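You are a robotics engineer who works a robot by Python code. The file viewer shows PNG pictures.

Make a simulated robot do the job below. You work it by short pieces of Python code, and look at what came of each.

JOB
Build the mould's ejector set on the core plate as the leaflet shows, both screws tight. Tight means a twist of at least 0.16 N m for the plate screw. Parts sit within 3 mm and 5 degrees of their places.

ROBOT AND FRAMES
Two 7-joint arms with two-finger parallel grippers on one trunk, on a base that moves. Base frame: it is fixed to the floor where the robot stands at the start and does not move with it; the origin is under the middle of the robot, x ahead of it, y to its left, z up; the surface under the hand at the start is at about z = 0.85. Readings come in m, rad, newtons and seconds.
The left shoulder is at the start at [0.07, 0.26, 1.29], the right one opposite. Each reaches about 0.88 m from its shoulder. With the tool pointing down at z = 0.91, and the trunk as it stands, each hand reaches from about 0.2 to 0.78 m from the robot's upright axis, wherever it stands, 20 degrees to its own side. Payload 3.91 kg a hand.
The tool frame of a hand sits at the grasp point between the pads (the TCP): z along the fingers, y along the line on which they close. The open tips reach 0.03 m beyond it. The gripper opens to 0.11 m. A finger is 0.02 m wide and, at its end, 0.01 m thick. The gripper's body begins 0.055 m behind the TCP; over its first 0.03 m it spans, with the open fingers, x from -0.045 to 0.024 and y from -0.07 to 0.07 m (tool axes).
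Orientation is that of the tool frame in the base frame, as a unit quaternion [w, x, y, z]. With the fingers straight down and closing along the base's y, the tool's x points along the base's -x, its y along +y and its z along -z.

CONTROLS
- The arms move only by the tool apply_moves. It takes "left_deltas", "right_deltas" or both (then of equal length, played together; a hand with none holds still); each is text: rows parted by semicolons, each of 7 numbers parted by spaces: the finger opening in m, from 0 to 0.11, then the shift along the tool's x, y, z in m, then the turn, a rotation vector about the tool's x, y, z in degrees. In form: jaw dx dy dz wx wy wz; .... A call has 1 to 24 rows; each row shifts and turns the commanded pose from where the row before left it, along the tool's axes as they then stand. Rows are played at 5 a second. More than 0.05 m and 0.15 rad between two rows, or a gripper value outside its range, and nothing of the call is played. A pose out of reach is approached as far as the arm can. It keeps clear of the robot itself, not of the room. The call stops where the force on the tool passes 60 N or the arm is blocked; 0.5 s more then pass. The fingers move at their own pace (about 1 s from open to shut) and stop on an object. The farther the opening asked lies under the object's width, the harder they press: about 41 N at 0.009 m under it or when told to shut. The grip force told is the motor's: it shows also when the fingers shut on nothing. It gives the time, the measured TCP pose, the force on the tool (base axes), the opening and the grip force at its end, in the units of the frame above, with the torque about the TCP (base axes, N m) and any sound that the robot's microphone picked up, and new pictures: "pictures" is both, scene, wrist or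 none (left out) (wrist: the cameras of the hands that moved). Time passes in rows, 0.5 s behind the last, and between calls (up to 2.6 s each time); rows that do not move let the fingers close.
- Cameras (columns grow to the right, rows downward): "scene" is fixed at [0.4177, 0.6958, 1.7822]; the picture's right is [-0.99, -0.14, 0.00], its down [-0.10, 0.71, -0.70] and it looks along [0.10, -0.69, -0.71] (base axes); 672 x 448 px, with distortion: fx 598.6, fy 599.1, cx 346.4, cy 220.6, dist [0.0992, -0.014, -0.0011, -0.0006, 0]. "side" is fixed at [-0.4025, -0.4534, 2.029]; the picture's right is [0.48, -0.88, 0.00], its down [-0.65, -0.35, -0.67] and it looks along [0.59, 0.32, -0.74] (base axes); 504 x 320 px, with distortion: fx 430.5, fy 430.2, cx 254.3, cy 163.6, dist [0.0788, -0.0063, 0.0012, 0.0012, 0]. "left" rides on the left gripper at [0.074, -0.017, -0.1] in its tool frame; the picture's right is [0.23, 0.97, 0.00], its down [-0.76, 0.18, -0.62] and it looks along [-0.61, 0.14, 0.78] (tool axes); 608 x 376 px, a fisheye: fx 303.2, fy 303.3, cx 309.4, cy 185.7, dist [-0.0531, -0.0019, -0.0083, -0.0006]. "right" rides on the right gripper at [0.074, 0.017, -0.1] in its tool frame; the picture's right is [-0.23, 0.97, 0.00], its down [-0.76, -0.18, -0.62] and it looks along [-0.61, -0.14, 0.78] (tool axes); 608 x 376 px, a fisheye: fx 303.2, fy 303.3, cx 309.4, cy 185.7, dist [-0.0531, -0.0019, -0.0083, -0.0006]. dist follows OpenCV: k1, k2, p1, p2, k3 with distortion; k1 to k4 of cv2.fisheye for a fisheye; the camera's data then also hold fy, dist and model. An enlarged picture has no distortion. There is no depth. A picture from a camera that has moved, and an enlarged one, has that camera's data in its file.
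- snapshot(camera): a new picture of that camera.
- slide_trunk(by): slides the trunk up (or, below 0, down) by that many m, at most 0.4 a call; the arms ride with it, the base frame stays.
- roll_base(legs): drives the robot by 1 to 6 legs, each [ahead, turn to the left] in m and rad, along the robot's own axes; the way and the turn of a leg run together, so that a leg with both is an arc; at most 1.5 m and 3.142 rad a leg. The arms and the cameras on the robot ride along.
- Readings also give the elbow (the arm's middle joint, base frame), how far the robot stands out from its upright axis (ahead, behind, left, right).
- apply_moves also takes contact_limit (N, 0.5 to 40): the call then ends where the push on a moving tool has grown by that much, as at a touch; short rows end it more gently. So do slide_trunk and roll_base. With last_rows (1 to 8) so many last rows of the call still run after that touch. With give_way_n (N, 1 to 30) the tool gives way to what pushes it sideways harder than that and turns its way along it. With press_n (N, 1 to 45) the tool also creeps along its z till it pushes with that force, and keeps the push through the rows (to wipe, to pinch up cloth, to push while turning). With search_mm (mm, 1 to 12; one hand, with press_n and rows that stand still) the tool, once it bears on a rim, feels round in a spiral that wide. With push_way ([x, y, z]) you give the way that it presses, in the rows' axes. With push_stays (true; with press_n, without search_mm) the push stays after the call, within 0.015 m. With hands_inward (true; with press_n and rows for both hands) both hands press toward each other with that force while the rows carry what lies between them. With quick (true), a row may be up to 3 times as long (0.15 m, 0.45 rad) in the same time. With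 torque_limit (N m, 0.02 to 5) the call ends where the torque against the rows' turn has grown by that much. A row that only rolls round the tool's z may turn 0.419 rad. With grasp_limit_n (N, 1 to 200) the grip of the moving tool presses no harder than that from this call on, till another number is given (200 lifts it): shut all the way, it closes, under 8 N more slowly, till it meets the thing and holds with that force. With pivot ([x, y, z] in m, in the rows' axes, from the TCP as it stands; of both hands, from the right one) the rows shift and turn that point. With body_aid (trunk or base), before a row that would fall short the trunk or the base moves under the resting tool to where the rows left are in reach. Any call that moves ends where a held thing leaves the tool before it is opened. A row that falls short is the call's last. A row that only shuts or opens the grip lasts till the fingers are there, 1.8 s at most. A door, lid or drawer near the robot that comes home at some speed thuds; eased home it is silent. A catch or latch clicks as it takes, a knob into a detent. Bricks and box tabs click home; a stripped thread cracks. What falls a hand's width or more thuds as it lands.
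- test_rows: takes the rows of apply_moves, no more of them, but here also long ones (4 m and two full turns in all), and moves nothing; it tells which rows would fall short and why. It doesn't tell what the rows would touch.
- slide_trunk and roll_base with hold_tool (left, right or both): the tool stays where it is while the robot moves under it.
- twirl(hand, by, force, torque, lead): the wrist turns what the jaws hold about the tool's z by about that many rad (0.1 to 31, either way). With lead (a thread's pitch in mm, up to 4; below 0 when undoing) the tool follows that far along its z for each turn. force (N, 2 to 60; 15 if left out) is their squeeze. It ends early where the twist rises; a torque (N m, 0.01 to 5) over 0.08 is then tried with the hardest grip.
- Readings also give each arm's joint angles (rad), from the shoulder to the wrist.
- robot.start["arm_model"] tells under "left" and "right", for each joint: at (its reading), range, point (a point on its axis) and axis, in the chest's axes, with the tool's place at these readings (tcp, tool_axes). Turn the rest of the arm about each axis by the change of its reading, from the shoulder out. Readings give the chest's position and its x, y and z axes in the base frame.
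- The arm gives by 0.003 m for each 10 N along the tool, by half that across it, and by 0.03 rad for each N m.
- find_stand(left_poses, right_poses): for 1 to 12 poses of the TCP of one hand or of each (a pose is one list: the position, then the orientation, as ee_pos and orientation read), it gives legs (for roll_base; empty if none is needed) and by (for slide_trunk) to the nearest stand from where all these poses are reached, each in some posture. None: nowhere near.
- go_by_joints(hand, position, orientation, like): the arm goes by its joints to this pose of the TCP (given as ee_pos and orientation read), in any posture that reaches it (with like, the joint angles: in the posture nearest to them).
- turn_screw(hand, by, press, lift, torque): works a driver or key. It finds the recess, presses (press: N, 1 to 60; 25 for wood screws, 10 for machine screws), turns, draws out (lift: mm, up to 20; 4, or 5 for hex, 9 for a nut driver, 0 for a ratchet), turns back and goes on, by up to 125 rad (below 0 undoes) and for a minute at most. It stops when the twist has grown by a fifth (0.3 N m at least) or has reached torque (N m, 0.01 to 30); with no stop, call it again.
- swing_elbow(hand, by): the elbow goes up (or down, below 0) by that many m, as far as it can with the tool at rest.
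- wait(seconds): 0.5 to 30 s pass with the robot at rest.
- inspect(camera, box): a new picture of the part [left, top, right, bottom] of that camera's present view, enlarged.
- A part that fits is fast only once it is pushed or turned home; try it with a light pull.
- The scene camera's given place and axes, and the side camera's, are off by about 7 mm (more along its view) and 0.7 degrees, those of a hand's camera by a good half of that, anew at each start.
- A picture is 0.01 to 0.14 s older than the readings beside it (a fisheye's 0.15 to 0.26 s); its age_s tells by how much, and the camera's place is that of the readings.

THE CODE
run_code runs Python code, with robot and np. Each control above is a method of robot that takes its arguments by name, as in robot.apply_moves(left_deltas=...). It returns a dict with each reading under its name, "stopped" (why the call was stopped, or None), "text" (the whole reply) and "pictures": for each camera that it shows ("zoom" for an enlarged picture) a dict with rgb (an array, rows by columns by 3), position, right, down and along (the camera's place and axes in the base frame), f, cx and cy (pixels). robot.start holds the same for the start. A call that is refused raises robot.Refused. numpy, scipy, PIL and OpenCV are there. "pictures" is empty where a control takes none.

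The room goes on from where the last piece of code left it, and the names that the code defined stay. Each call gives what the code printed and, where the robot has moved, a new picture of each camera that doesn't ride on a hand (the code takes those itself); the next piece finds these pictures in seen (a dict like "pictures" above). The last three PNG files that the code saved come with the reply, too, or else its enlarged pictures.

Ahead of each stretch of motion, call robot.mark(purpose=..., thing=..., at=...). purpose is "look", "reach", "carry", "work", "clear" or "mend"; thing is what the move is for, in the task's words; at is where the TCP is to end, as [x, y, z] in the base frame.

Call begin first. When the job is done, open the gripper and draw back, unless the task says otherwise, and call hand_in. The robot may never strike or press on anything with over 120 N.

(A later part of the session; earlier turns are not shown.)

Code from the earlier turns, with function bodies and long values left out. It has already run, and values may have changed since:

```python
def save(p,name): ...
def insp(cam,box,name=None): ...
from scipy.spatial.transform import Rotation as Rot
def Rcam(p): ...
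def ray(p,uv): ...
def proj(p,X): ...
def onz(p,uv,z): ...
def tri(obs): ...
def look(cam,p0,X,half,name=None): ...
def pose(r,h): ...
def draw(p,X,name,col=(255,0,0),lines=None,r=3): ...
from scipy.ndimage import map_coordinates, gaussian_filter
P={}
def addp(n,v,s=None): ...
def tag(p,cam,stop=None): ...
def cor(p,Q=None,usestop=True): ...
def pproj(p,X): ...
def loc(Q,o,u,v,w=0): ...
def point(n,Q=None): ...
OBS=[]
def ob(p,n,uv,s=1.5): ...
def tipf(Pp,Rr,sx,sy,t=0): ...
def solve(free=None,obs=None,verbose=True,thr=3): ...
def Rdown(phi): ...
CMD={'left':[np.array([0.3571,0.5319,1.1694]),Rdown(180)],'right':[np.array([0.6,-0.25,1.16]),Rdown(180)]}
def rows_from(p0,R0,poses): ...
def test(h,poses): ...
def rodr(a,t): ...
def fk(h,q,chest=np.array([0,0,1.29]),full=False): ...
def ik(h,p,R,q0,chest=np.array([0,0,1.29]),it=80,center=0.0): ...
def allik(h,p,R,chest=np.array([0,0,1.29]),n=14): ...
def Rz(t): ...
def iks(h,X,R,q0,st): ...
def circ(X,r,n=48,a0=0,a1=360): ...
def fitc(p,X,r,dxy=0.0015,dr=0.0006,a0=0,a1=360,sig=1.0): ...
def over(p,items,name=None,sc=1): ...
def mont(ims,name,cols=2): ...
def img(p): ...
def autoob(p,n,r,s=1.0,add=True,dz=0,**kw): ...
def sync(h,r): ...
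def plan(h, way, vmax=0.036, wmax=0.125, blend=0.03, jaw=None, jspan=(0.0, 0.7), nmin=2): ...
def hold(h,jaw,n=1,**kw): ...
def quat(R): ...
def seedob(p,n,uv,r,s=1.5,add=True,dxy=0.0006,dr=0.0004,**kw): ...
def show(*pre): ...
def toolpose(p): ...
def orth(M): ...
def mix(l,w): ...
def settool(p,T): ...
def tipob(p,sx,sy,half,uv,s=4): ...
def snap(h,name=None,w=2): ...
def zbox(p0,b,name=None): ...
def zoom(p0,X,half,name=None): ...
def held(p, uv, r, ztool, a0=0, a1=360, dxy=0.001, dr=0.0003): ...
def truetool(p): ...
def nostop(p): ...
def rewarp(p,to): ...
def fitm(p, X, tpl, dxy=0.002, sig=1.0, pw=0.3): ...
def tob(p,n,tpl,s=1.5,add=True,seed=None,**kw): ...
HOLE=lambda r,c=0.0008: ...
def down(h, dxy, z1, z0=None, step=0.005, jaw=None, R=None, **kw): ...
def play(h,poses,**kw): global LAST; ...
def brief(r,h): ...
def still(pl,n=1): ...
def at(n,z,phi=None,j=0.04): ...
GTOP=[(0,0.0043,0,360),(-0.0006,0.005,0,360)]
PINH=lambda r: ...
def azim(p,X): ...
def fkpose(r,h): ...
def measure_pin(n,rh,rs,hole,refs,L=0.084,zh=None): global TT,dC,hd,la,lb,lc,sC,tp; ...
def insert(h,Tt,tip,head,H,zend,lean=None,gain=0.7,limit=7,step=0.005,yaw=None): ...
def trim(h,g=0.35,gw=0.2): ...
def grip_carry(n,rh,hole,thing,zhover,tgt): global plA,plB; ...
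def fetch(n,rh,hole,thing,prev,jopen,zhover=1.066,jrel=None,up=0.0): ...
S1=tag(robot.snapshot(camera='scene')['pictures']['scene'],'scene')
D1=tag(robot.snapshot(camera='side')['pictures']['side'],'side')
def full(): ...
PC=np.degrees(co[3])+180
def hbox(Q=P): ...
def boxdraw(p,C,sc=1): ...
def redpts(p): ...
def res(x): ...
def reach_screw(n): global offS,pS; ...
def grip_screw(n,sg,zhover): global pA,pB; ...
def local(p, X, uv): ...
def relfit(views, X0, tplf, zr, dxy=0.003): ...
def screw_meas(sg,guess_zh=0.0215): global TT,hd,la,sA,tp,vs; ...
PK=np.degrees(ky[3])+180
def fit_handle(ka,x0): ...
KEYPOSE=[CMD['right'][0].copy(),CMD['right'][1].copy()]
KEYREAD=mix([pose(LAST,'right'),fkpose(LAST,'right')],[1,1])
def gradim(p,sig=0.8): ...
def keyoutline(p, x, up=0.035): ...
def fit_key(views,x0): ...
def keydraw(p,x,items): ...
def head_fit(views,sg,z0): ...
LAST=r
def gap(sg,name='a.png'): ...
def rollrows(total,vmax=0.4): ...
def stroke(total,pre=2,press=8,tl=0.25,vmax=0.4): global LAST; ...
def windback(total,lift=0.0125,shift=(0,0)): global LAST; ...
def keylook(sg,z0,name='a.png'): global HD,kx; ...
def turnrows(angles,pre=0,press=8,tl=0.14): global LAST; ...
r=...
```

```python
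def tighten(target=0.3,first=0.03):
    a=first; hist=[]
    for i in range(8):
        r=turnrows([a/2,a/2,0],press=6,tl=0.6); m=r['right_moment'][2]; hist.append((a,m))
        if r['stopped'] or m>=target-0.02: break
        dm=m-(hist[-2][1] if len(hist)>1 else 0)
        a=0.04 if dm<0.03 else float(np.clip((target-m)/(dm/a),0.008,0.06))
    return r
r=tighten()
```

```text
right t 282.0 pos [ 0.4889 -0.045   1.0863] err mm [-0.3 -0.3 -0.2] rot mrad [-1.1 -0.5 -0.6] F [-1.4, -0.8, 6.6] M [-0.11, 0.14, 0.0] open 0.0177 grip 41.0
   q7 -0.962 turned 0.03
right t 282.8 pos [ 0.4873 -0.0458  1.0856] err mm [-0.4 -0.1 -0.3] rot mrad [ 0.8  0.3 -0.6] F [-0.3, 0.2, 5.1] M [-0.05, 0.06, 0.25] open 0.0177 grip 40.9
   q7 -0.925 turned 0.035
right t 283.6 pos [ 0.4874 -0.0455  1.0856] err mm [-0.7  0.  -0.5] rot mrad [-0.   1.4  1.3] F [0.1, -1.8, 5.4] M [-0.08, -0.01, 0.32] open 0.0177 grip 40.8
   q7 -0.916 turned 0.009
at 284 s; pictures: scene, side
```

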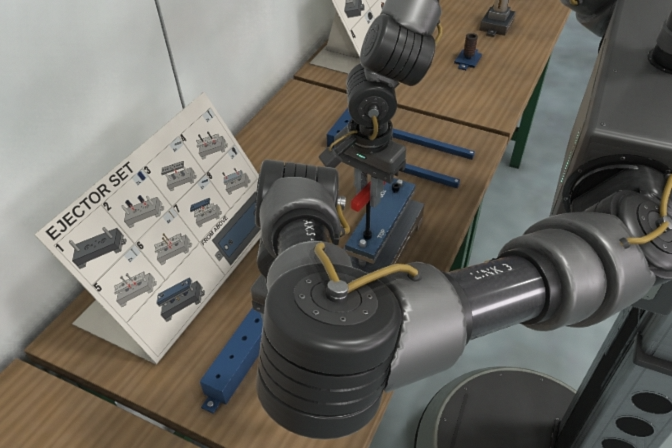

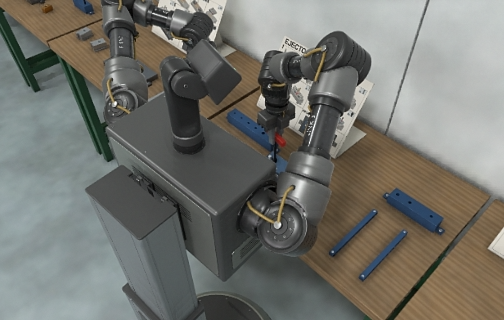

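```python
hb=point(('cap','s',-1))
robot.mark(purpose='carry',thing='hex key',at=[float(hb[0]),float(hb[1]),1.106])
p0,R0=CMD['right']; CMD['right']=[p0-[0,0,0.0028],R0]   # the command lies deeper by the press
phi0=np.degrees(np.arctan2(R0[1,0],R0[0,0])); print(phi0)
phi1=phi0+95
pl=[(CMD['right'][0]+[0,0,0.002],Rdown(phi0+3.0),0.0),(CMD['right'][0]+[0,0,0.008],Rdown(phi0+3.0),0.0),(CMD['right'][0]+[0,0,0.018],Rdown(phi0+3.0),0.0)]
keep=CMD['right']; CMD['right']=[pl[-1][0],pl[-1][1]]
pl2=plan('right',[(np.r_[p0[:2],1.118],Rdown(phi0+6),0.012),(np.r_[hb[:2],1.118],Rdown(phi1-3),0.012),(np.r_[hb[:2],1.107],Rdown(phi1))],wmax=0.14)
CMD['right']=keep; print(len(pl2)); print(test('right',(pl+pl2)[:24]))
r=play('right',still(pl+pl2,1)); print(r['right_joint angles'])
trim('right',0.6,0.5)
sA=zoom(S1,hb+[0,0,0.02],20); dA=zoom(D1,hb+[0,0,0.02],15); pB=snap('right'); la=zbox(pB,[275,45,345,115])
s1=zoom(S1,point(('cap','s',1))+[0,0,0.003],20)
mont([img(sA),img(dA),img(la),img(s1)],'a.png')
```

```text
63.01063930226566
14
every row is in reach
right t 287.5 pos [ 0.4464 -0.1757  1.1058] err mm [-0.1 -0.2 -1.2] rot mrad [-1.6  2.3 -4.7] F [-0.5, 0.4, -1.5] M [-0.02, 0.04, 0.01] open 0.0177 grip 40.7
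[2.313, 0.035, -2.253, 2.1, -0.681, 0.368, -2.604]
at 288 s; pictures: scene, side, a.png
```

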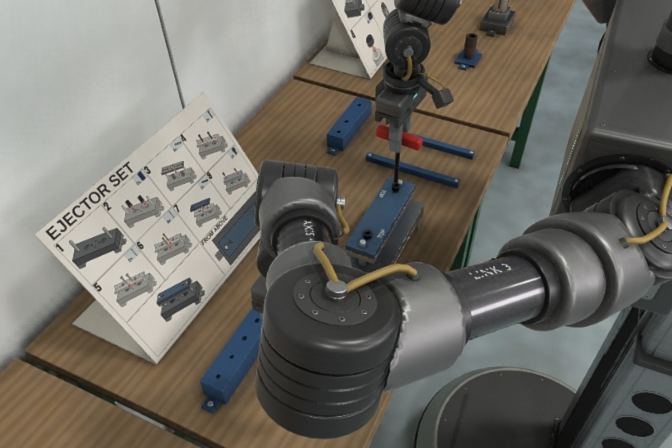

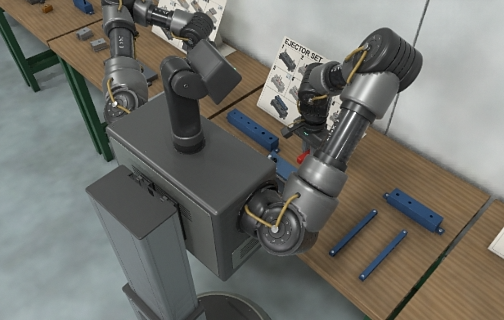

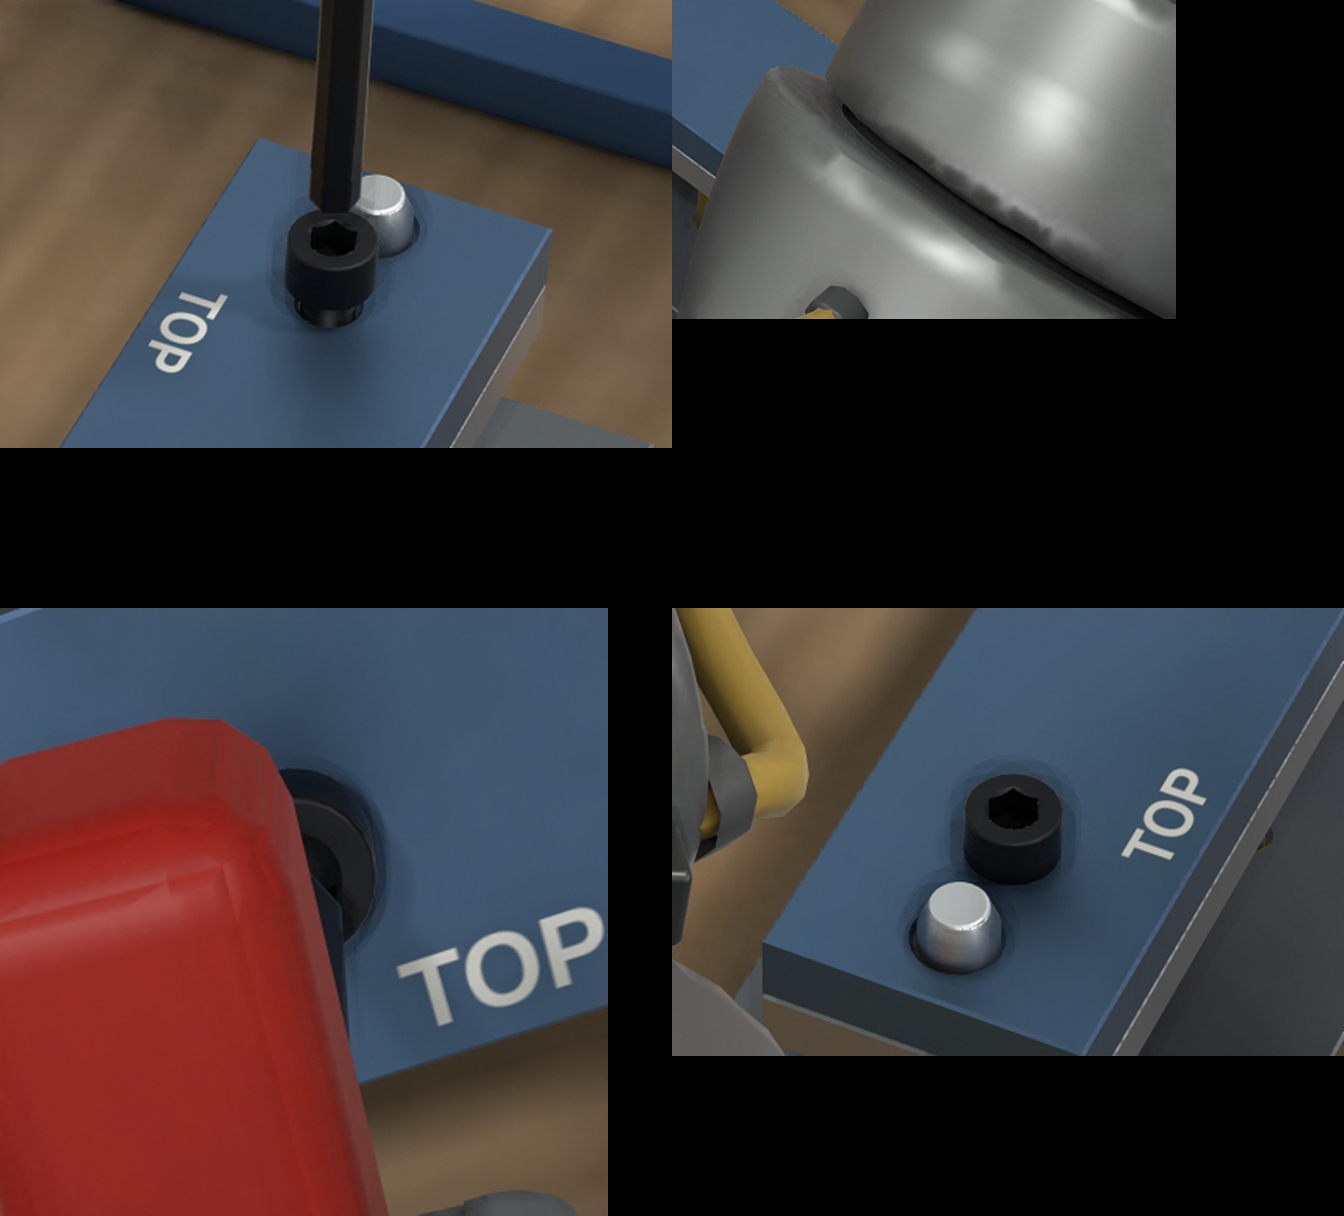

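```python
def hexphase(p,C):
    g=gradim(p,0.8); best=[]
    for a in np.radians(np.arange(0,60,2)):
        V=C+0.00475*np.c_[np.cos(a+np.radians(np.arange(0,420,60))),np.sin(a+np.radians(np.arange(0,420,60))),np.zeros(7)]
        S=np.vstack([V[i]+t*(V[i+1]-V[i]) for i in range(6) for t in np.linspace(0,1,8,endpoint=False)]); o=C+(S-C)*1.1; i_=C+(S-C)*0.9
        best.append(np.mean(map_coordinates(g,pproj(cor(p),o).T[::-1],order=1)-map_coordinates(g,pproj(cor(p),i_).T[::-1],order=1)))
    return 2*int(np.argmax(best)),np.round(best,2)
def tph(p,X): az=azim(p,X); return [(-0.0005,0.008,az+95,az+140),(-0.0005,0.008,az-140,az-95),(-0.0003,0.0078,az-60,az+60),(-0.0097,0.008,az-80,az+80)]
X1=np.r_[point(('cap','s',1))[:2],0.9702]; C1=fitm(s1,X1,tph(s1,X1),dxy=0.002)[0]
X2=np.r_[hb[:2],0.976]; C2=fitm(sA,X2,tph(sA,X2),dxy=0.002)[0]; print(C1-X1,C2-X2)
print(hexphase(s1,C1)); print(hexphase(sA,C2))
v=local(sA,X2,pproj(cor(sA),C2)[0]); Tt=CMD['right']; t0=Tt[0]+Tt[1]@[0,0,0.1217]
kx=fit_key([v],np.r_[t0,0,0,np.radians(phi1+23)]); print('tip (scene only)',kx,(X2-kx[:3])*1000, 'kinematic',(X2-t0)*1000)
ph=np.degrees(np.arctan2(Tt[1][1,0],Tt[1][0,0]))
Ch=fitm(la,X2,[(-0.0005,0.008,ph-150,ph-10),(-0.0097,0.008,ph-70,ph-5)],dxy=0.003)[0]; Tp=truetool(pB); print('head in tool',Tp[1].T@(Ch-Tp[0])*1000)
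mont([keydraw(v,kx,[(X2,0.008)]),over(la,[(Ch,0.008),(Tp[0]+Tp[1]@[-0.0005,0.0001,0.1217],0.0046,(0,255,0))])],'a.png')
print(Tt[1])
```

```text
[ 0.0001 -0.0003  0.    ] [-0.     -0.0007  0.    ]
(38, array([3.01, 2.97, 2.94, 2.91, 2.93, 2.95, 2.98, 3.02, 3.07, 3.16, 3.23, 3.29, 3.39, 3.52, 3.62, 3.74, 3.86, 3.98, 4.04, 4.06, 4.02, 3.95, 3.82, 3.7 , 3.58,
       3.44, 3.33, 3.24, 3.16, 3.07]))
(30, array([2.4 , 2.41, 2.42, 2.44, 2.47, 2.5 , 2.56, 2.61, 2.68, 2.76, 2.84, 2.94, 3.02, 3.07, 3.11, 3.12, 3.08, 3.01, 2.91, 2.81, 2.72, 2.63, 2.55, 2.5 , 2.45,
       2.41, 2.39, 2.37, 2.37, 2.39]))
tip (scene only) [ 0.447  -0.179   0.9834  0.0034  0.0018  3.8693] [-0.4433  3.4959 -7.3809] kinematic [ 0.1954  0.1837 -9.3133]
head in tool [  0.1039   0.1581 130.509 ]
[[-0.9264  0.3766 -0.0011]
 [ 0.3766  0.9264 -0.0008]
 [ 0.0008 -0.0011 -1.    ]]
at 288 s; pictures: a.png
```

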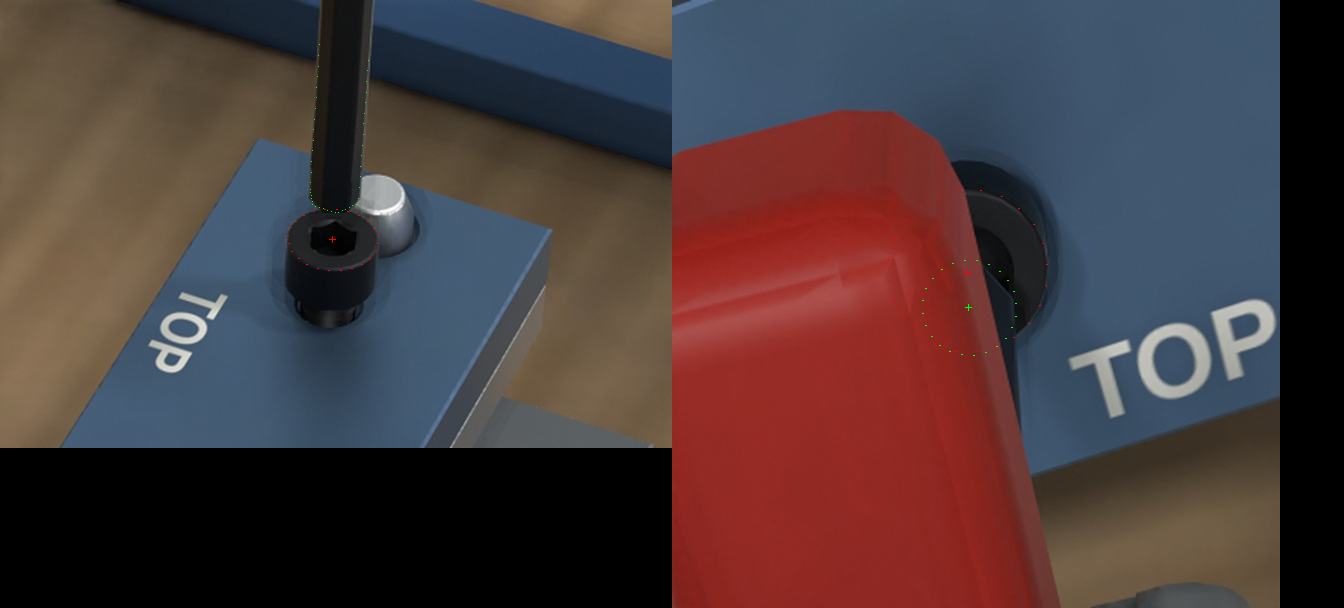

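```python
def headz(name=None):
    s=zoom(S1,hb+[0,0,0.008],20); zs=np.arange(0.966,0.979,0.0001); X=C2.copy(); az=azim(s,X)
    sc=[max(fitm(s,np.r_[X[0]+dx,X[1],z],tph(s,X),dxy=1e-5)[1] for dx in (-0.0003,0,0.0003)) for z in zs]; z=zs[int(np.argmax(sc))]
    if name: over(s,[(np.r_[X[:2],z-0.0005],0.008),(np.r_[X[:2],z-0.0097],0.008)],name,2)
    print('head top',round(z,4)); return z
Z0=headz()
robot.mark(purpose='work',thing='plate screw',at=[float(hb[0]),float(hb[1]),1.087])
p0,R0=CMD['right']; d=R0@np.array([0.0003,0,0])
pl=[(p0+d*f+[0,0,-0.0065*f],Rdown(ph-35*f),0.0) for f in (0.15,0.38,0.61,0.84,1.0)]
r=play('right',pl)
q7=r['right_joint angles'][6]; print(q7)
r=stroke(2.8-q7+0.1,pre=3)
Z=headz('a.png')
```

```text
head top 0.976
right t 288.9 pos [ 0.446  -0.1757  1.1011] err mm [-0.2 -0.2  0.6] rot mrad [-1.9 -3.5 -1.8] F [-0.8, 0.4, -1.6] M [-0.01, -0.01, 0.0] open 0.0177 grip 41.3
-1.997
right t 292.9 pos [ 0.4467 -0.1755  1.0914] err mm [-0.3 -0.3  0.4] rot mrad [-0.1 -0.   0.1] F [-0.9, -2.7, 7.5] M [-0.25, 0.01, -0.02] open 0.0177 grip 40.8
q7 2.838 tool z [-0.0001 -0.0101 -0.9999]
head top 0.9748
at 293 s; pictures: scene, side, a.png
```

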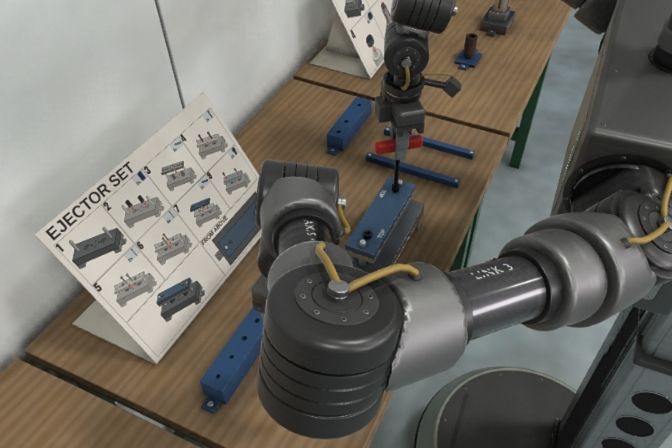

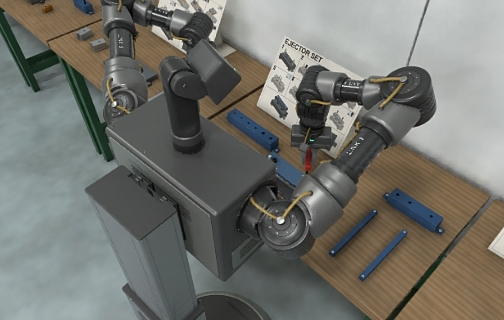

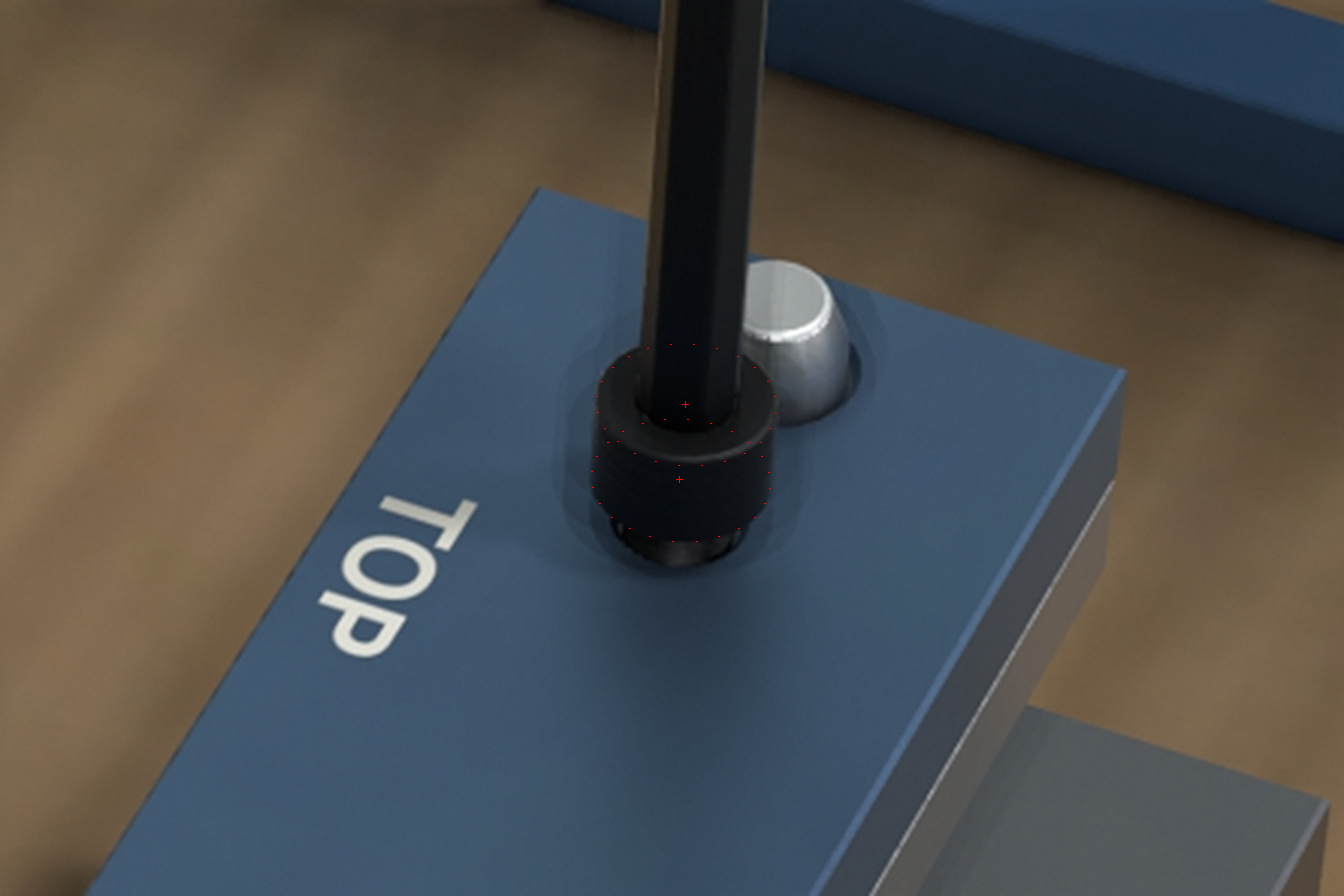

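```python
sh=(-0.0001,-0.0006)
for i in range(3):
    r=windback(np.radians(305),shift=sh)
    if r['stopped']: break
    r=stroke(np.radians(304),pre=3)
    Zn=headz('a.png'); ok=0.0008<Z-Zn<0.0016 and not r['stopped']; Z=Zn
    M=np.array(r['right_moment']); sh=np.clip(0.002*np.array([-M[1],M[0]]),-0.0005,0.0005)
    if not ok: break
print('sunk mm',(Z0-Z)*1000)
```

```text
right t 297.1 pos [ 0.4458 -0.1762  1.1   ] err mm [ 0.2  0.3 -0.4] rot mrad [-0.4 -0.7  0.3] F [-0.7, -0.5, -0.1] M [0.01, 0.02, -0.02] open 0.0177 grip 41.2
q7 -2.443 tool z [ 0.0042  0.0031 -1.    ]
right t 301.3 pos [ 0.4454 -0.1759  1.0893] err mm [-0.2  0.2 -0.5] rot mrad [0.4 0.2 0.4] F [0.2, 0.3, 5.0] M [0.05, -0.05, -0.01] open 0.0177 grip 41.2
q7 2.808 tool z [ 0.0072  0.0051 -1.    ]
head top 0.9736
right t 305.5 pos [ 0.4457 -0.1771  1.1008] err mm [-0.2 -0.6  0.2] rot mrad [-0.7  0.7 -1.2] F [0.1, -0.9, -0.7] M [0.0, 0.0, 0.0] open 0.0177 grip 41.1
q7 -2.475 tool z [ 0.0013  0.0026 -1.    ]
right t 309.8 pos [ 0.4465 -0.1756  1.0873] err mm [-0.5  0.5 -1.3] rot mrad [0.9 0.5 0.7] F [-0.5, -0.9, 8.5] M [-0.12, 0.04, 0.0] open 0.0177 grip 41.1
q7 2.779 tool z [ 0.0005 -0.0009 -1.    ]
head top 0.9724
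right t 313.8 pos [ 0.4461 -0.1762  1.0981] err mm [0.  0.2 0. ] rot mrad [ 0.9  0.5 -0.7] F [0.0, 0.2, -1.2] M [0.01, -0.02, 0.04] open 0.0177 grip 40.8
q7 -2.498 tool z [ 0.003   0.0005 -1.    ]
right t 318.0 pos [ 0.4458 -0.1759  1.0872] err mm [-0.2  0.1 -0. ] rot mrad [-0.1 -0.   0.1] F [0.8, -0.4, 5.8] M [0.04, -0.09, 0.02] open 0.0177 grip 40.4
q7 2.766 tool z [ 0.0043 -0.001  -1.    ]
head top 0.971
sunk mm 4.999999999999449
at 318 s; pictures: scene, side, a.png
```

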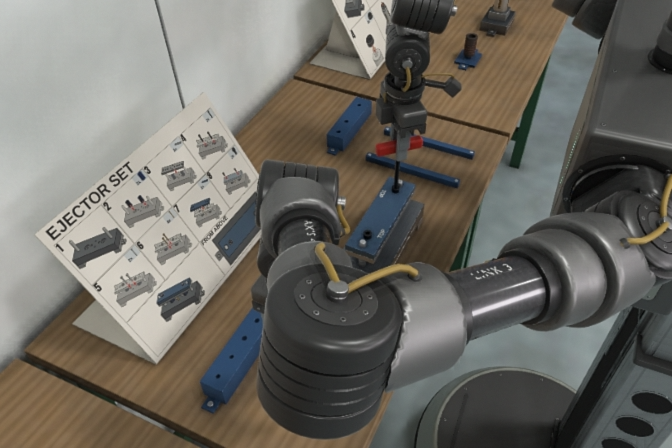

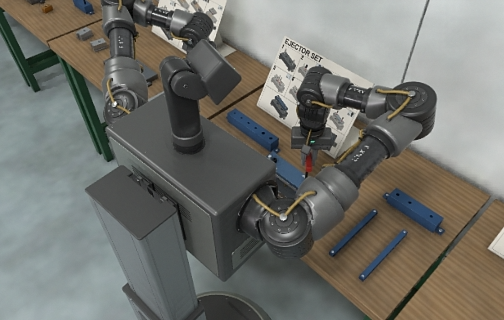

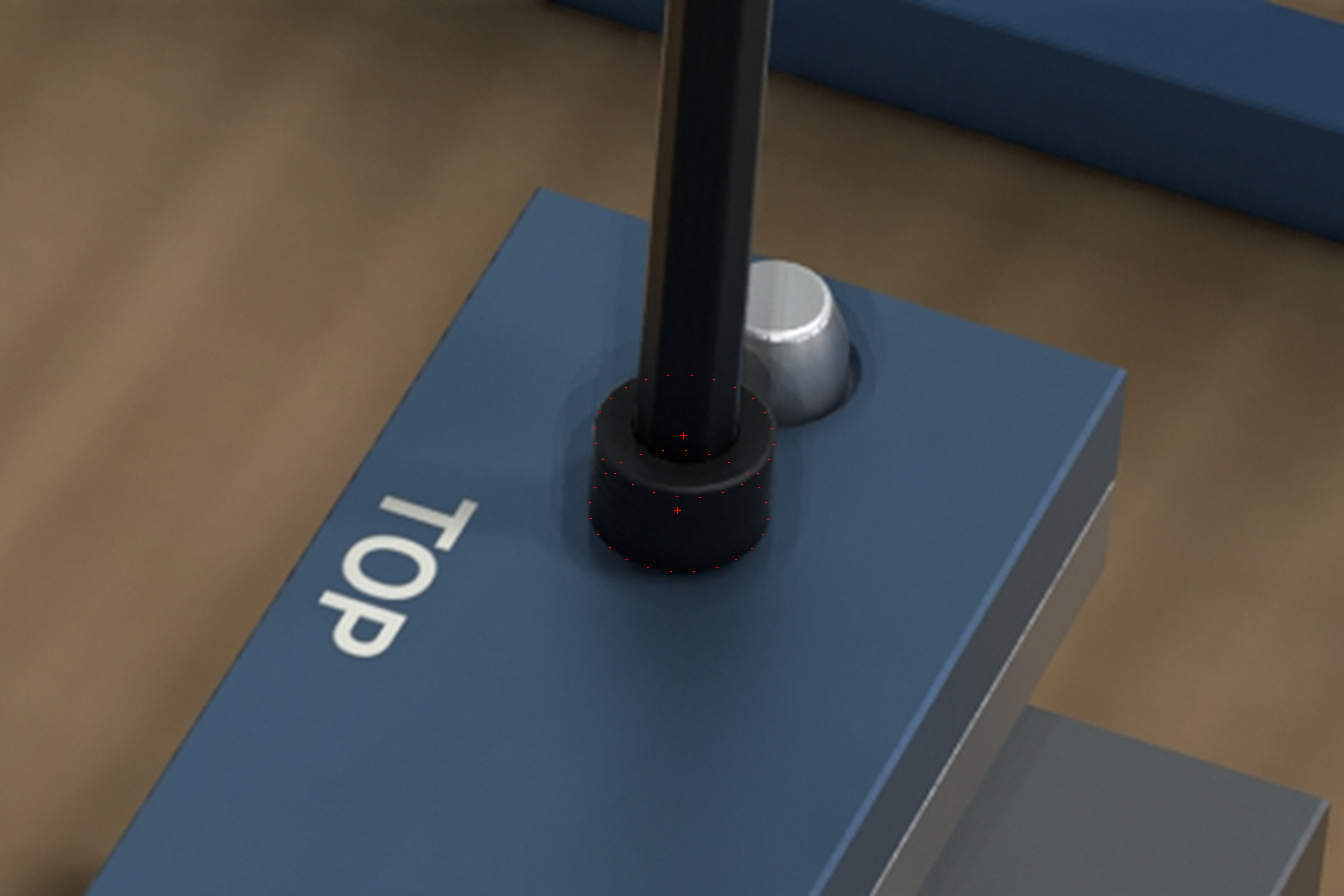

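```python
robot.mark(purpose='work',thing='plate screw',at=[0.446,-0.176,1.086])
windback(np.radians(305))
r=turnrows([0.15,0.3,0.38,0.38,0.38,0.38,0.35,0.3,0.25,0.15],pre=3)
print(r['stopped'], r['right_moment'], r['right_force'])
headz('hz.png')
```

```text
right t 322.0 pos [ 0.4469 -0.1753  1.0975] err mm [1.1 0.4 0.6] rot mrad [ 0.4 -0.7 -0.5] F [-0.5, -0.4, -1.4] M [0.0, -0.01, -0.03] open 0.0177 grip 41.1
q7 -2.508 tool z [-0.0002  0.0015 -1.    ]
right t 325.1 pos [ 0.4461 -0.1755  1.0872] err mm [-0.3 -0.2  0.4] rot mrad [ 0.3  0.5 -0.9] F [0.8, 0.3, 4.7] M [-0.01, -0.08, 0.02] open 0.0177 grip 40.5
   q7 0.489 turned 3.028
None [-0.01, -0.08, 0.02] [0.8, 0.3, 4.7]
head top 0.9704
at 325 s; pictures: scene, side, hz.png
```

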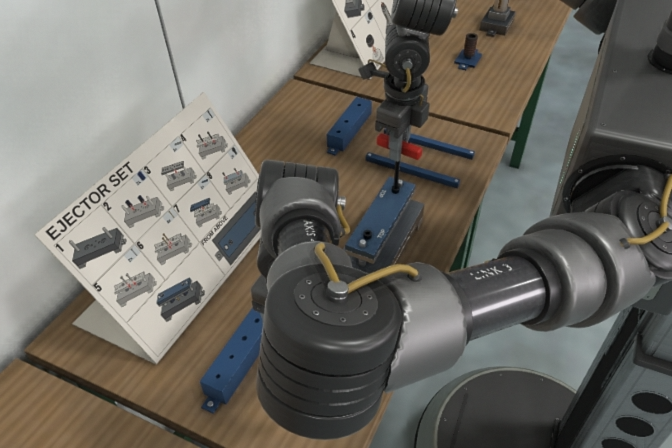

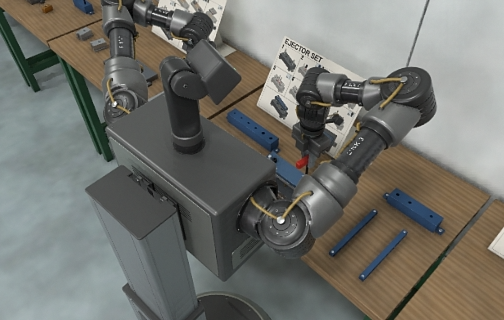

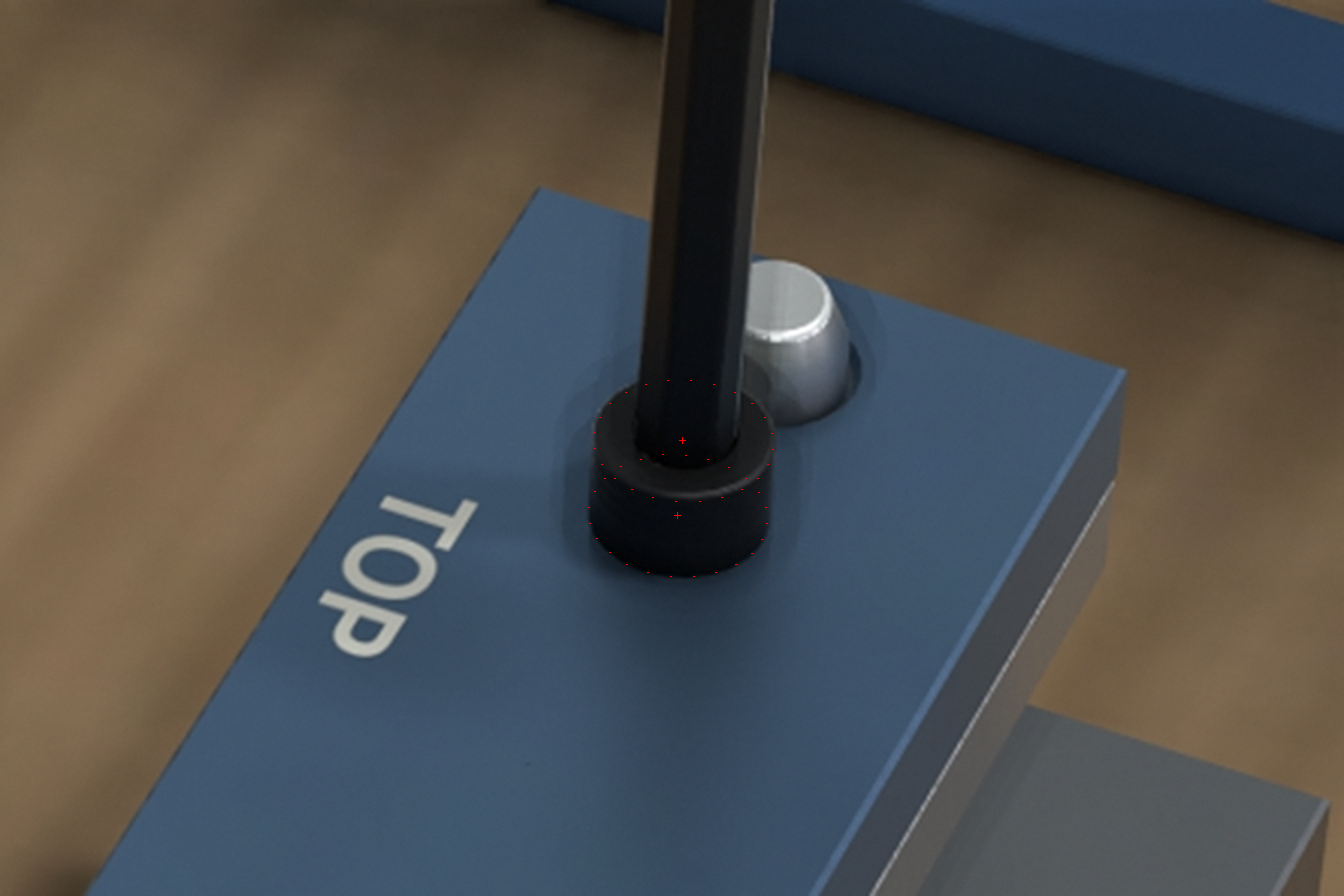

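```python
r=turnrows([0.1]*6+[0.075]*18,pre=0)
print(r['stopped'], r['right_moment'], r['right_force'])
headz('hz.png')
```

```text
right t 330.4 pos [ 0.446  -0.1754  1.0868] err mm [ 0.  -0.2  0.3] rot mrad [ 0.2 -0.4  0. ] F [-0.7, -0.3, 0.3] M [-0.03, -0.01, 0.02] open 0.0177 grip 41.0
    ['stopped in row 24 (right hand): the torque grew by the amount asked; the commanded pose is now the measured one']
   q7 2.304 turned 1.827
stopped in row 24 (right hand): the torque grew by the amount asked; the commanded pose is now the measured one [-0.03, -0.01, 0.02] [-0.7, -0.3, 0.3]
head top 0.97
at 330 s; pictures: scene, side, hz.png
```

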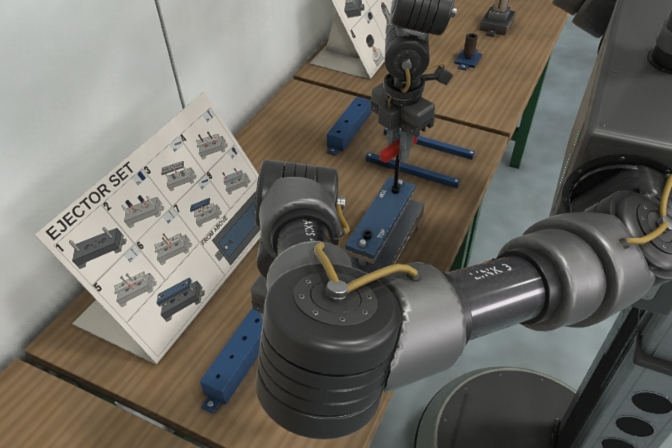

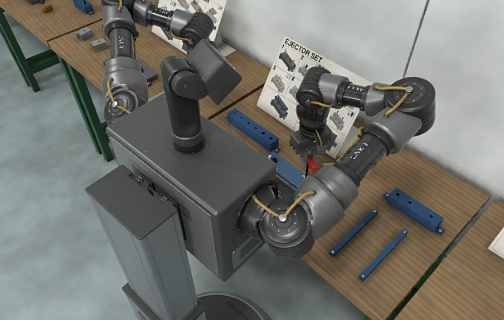

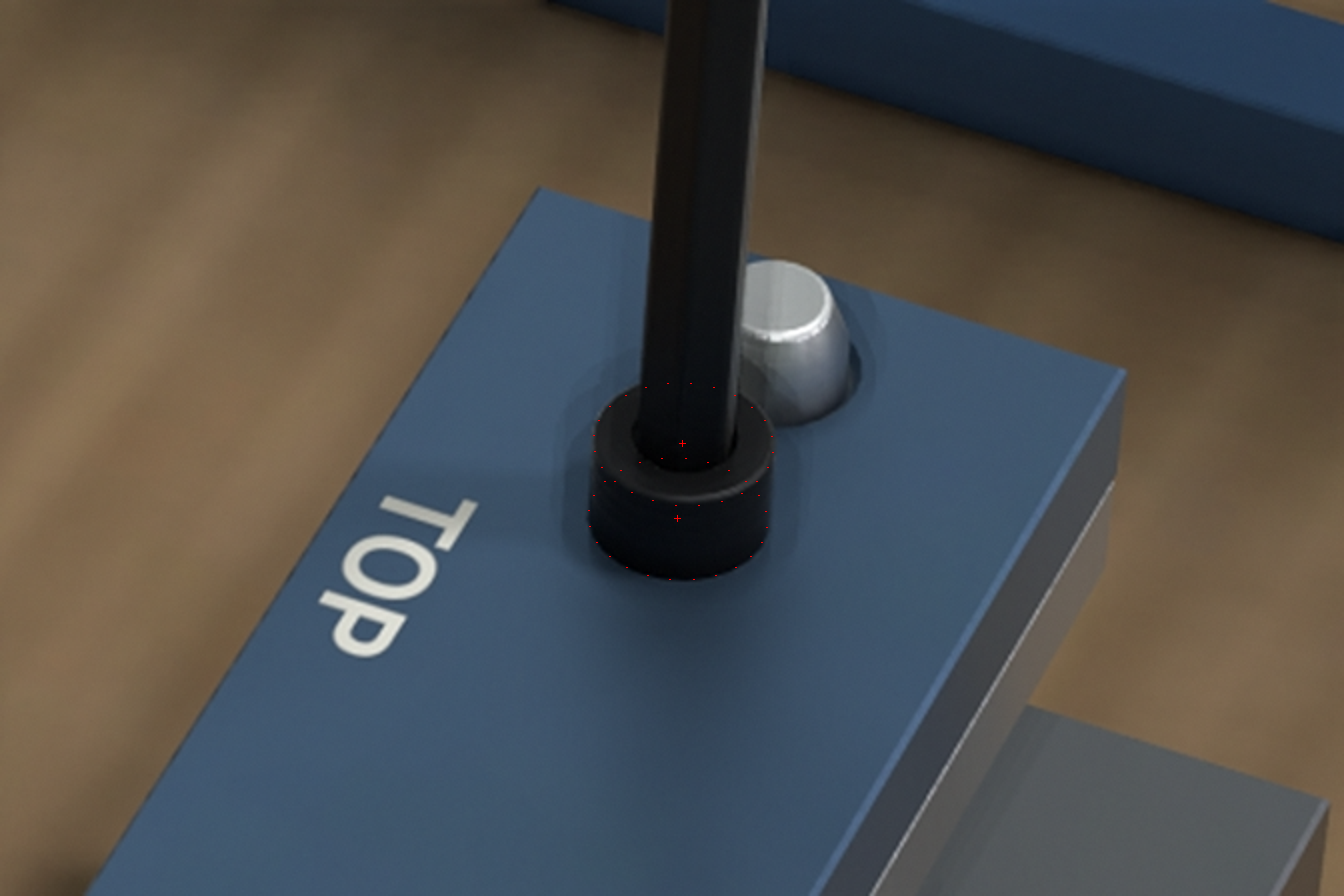

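```python
r=tighten(0.3)
print(r['stopped'], r['right_moment'], r['right_force'])
print([l for l in r['text'].split('\n') if 'sound' in l.lower() or 'crack' in l.lower()])
```

```text
right t 331.1 pos [ 0.4458 -0.1753  1.0867] err mm [-0.5  0.   0.4] rot mrad [ 0.6  0.3 -0.1] F [0.2, -0.8, 6.5] M [-0.08, 0.0, 0.04] open 0.0177 grip 41.4
   q7 2.321 turned 0.02
right t 331.9 pos [ 0.4459 -0.1751  1.0867] err mm [-0.3 -0.2  0.3] rot mrad [0.1 1.2 1.1] F [-1.0, -0.7, 6.1] M [0.0, 0.02, 0.31] open 0.0177 grip 41.0
   q7 2.374 turned 0.05
None [0.0, 0.02, 0.31] [-1.0, -0.7, 6.1]
[]
at 332 s; pictures: scene, side
```

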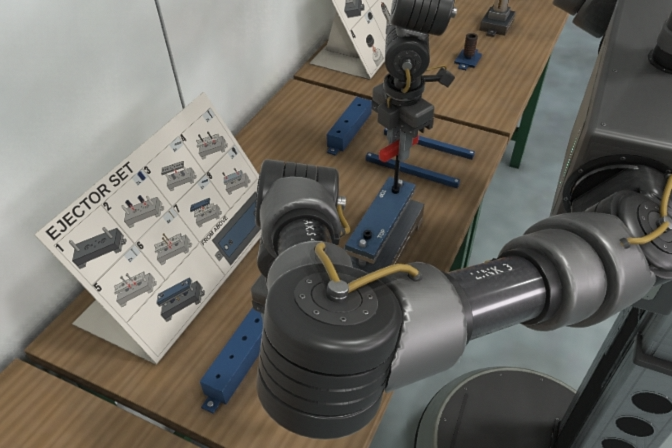

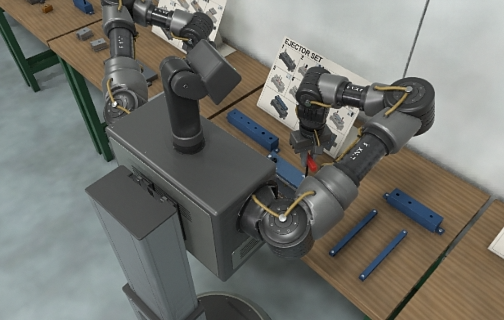

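```python
ha=point(('cap','s',1)); print(ha,hb)
a=zoom(S1,ha+[0,0,0.004],24); b=zoom(S1,hb+[0,0,0.004],24)
from PIL import Image
Image.fromarray(np.hstack([a['rgb'][::1,300:1100],b['rgb'][::1,300:1100]])).save('both.png')
print(KEYPOSE,KEYREAD,PK,PC)
```

```text
[ 0.4876 -0.0459  0.9615] [ 0.4465 -0.1755  0.9615]
[array([ 0.5652, -0.5568,  0.9759]), array([[-0.3018, -0.9534,  0.0005],
       [-0.9534,  0.3018,  0.0001],
       [-0.0003, -0.0005, -1.    ]])] (array([ 0.5662, -0.5567,  0.9749]), array([[-0.3046, -0.9525,  0.0032],
       [-0.9525,  0.3046,  0.0018],
       [-0.0027, -0.0025, -1.    ]])) 252.47916108404914 252.4839318053791
at 332 s; pictures: both.png
```

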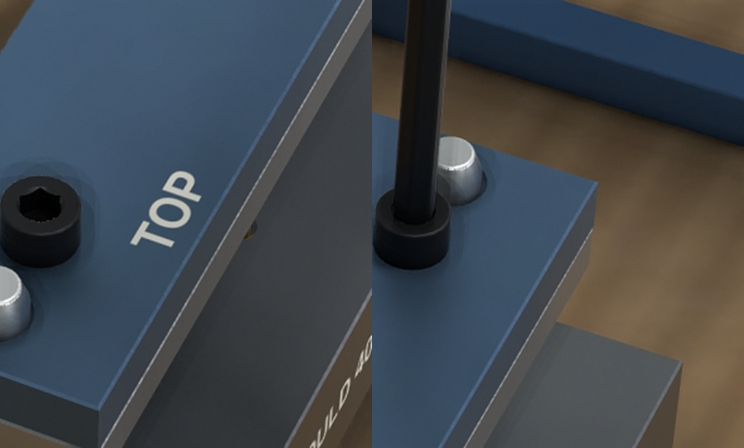

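```python
p0,R0=CMD['right']; p0=p0.copy(); R0=R0.copy()
print('keyhole',keyhole if 'keyhole' in globals() else None, P.get('key'), P.get('kd'))
Re=R0@Rot.from_rotvec([0,0,np.radians(-2.8)]).as_matrix()
CMD['right']=[p0-[0,0,0.0028],R0]
first=[(p0-[0,0,0.0012],Re,0.0),(p0+[0,0,0.002],Re,0.0)]
save_=CMD['right']; CMD['right']=[first[-1][0],Re]
RK=Rdown(PK)
HOV=np.array([0.5660,-0.5566,1.022])
pl=plan('right',[(np.r_[p0[:2],1.102],Re,0.002),(np.r_[p0[:2],1.122],None,0.018),([0.475,-0.27,1.122],None,0.06),(HOV+[0,0,0.045],RK,0.035),(HOV,RK)],vmax=0.034,wmax=0.1)
CMD['right']=save_
pl=still(first+pl,2)
print(len(pl)); 
for q in pl: print(np.round(q[0],4), round(np.degrees(np.arctan2(q[1][1,0],q[1][0,0])),1))
print(test('right',pl[:24]))
```

```text
keyhole None [ 0.5673 -0.5563  0.975   1.265 ] [0.045 0.009 0.016]
20
[ 0.4462 -0.1749  1.0852] -129.0
[ 0.4462 -0.1749  1.0884] -129.0
[ 0.4462 -0.1749  1.0969] -129.0
[ 0.4477 -0.18    1.1199] -128.0
[ 0.4573 -0.2117  1.122 ] -126.2
[ 0.4671 -0.2437  1.1215] -124.5
[ 0.4769 -0.2755  1.1189] -122.8
[ 0.4868 -0.3071  1.1146] -121.0
[ 0.4967 -0.3385  1.1089] -119.3
[ 0.5067 -0.3698  1.1028] -117.6
[ 0.5166 -0.4012  1.0968] -115.8
[ 0.5266 -0.4325  1.0908] -114.1
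[ 0.5365 -0.4638  1.0848] -112.4
[ 0.5465 -0.4951  1.0788] -110.6
[ 0.5564 -0.5265  1.0727] -108.9
[ 0.5645 -0.5518  1.0544] -107.5
[ 0.566  -0.5566  1.0302] -107.5
[ 0.566  -0.5566  1.022 ] -107.5
[ 0.566  -0.5566  1.022 ] -107.5
[ 0.566  -0.5566  1.022 ] -107.5
every row is in reach
at 332 s; pictures: scene, side
```

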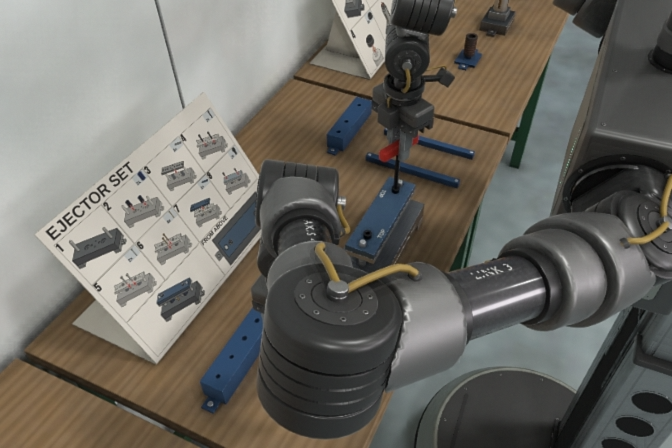

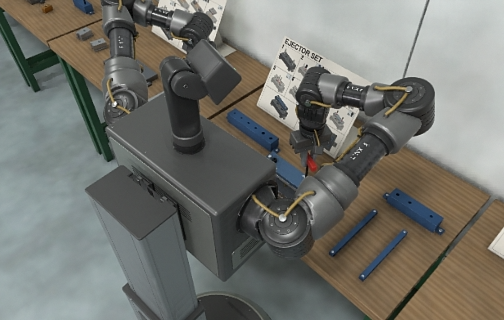

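```python
first=[(p0-[0,0,0.0012],Re,0.0),(p0+[0,0,0.002],Re,0.0),(p0+[0,0,0.009],Re,0.0)]
CMD['right']=[first[-1][0],Re]
pl=plan('right',[(np.r_[p0[:2],1.112],Re,0.002),(np.r_[p0[:2],1.126],None,0.012),([0.475,-0.27,1.124],None,0.06),(HOV+[0,0,0.045],RK,0.035),(HOV,RK)],vmax=0.033,wmax=0.1)
CMD['right']=[p0-[0,0,0.0028],R0]
pl=still(first+pl,2); print(len(pl), [np.round(q[0],4).tolist() for q in pl[:7]])
robot.mark(purpose='carry',thing='hex key',at=[0.566,-0.5566,0.975])
r=play('right',pl)
print(r['right_joint angles'])
KH=np.array([0.5673,-0.5563,0.889])
za=zoom(S1,KH+[0,0,0.01],14,'za.png'); zb=zoom(D1,KH+[0,0,0.01],12,'zb.png'); kk=snap('right','kk.png')
```

```text
22 [[0.4462, -0.1749, 1.0852], [0.4462, -0.1749, 1.0884], [0.4462, -0.1749, 1.0954], [0.4462, -0.1749, 1.1033], [0.4474, -0.1791, 1.1248], [0.4564, -0.2088, 1.1253], [0.4655, -0.2385, 1.1244]]
right t 336.4 pos [ 0.563  -0.5578  1.0214] err mm [-3.  -1.2 -0.6] rot mrad [ -0.8   4.4 -10.8] F [-0.1, 1.0, -0.5] M [0.0, 0.01, -0.03] open 0.0177 grip 40.7
[1.833, 0.579, -2.241, 1.147, -1.175, 0.41, 0.644]
at 336 s; pictures: scene, side, za.png, zb.png, kk.png
```

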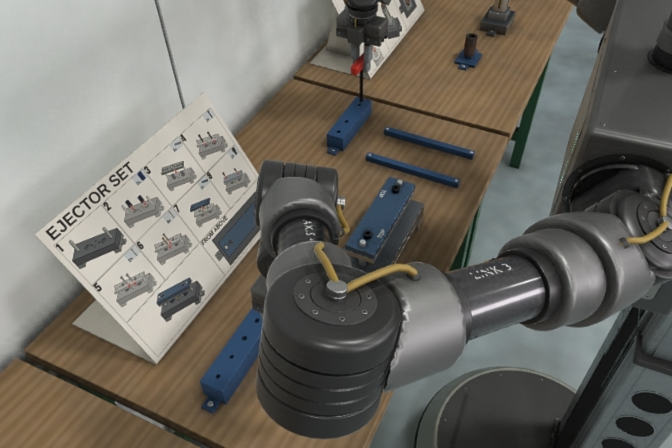

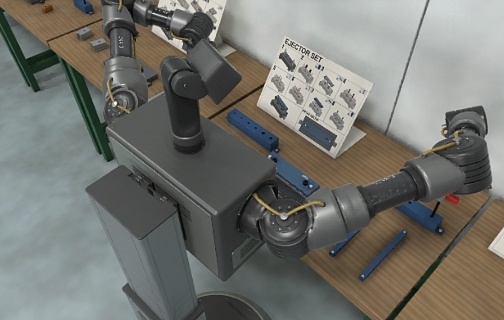

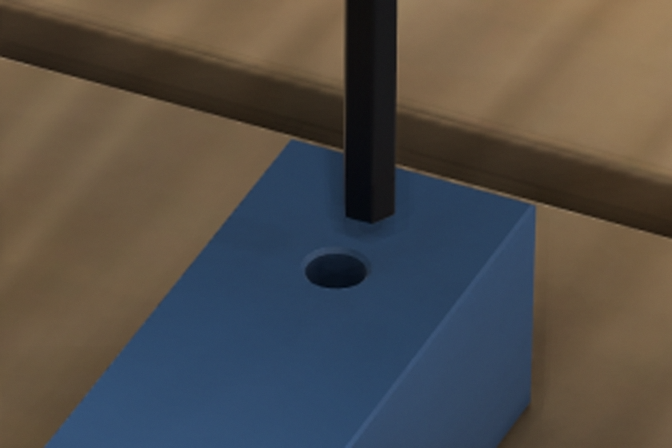

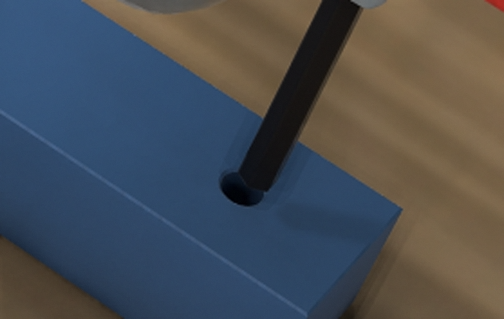

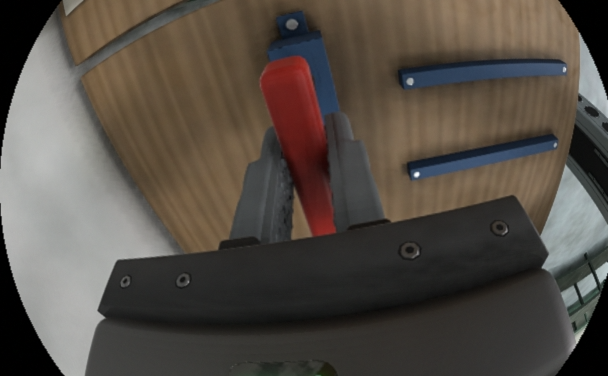

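```python
print(za['rgb'].shape, zb['rgb'].shape)
for n,z,box in (('za2.png',za,(270,140,450,320)),('zb2.png',zb,(190,110,310,230))):
    Image.fromarray(z['rgb']).crop(box).resize((900,900),Image.BICUBIC).point(lambda v:min(255,int(255*(v/255)**0.6))).save(n)
print(fkpose(LAST,'right')[0], pose(LAST,'right')[0], pose(LAST,'right')[1][:,2], fkpose(LAST,'right')[1][:,2])
```

```text
(448, 672, 3) (319, 504, 3)
[ 0.563  -0.5581  1.0212] [ 0.563  -0.5578  1.0214] [-0.0044 -0.0007 -1.    ] [-0.0027 -0.001  -1.    ]
at 336 s; pictures: za2.png, zb2.png
```

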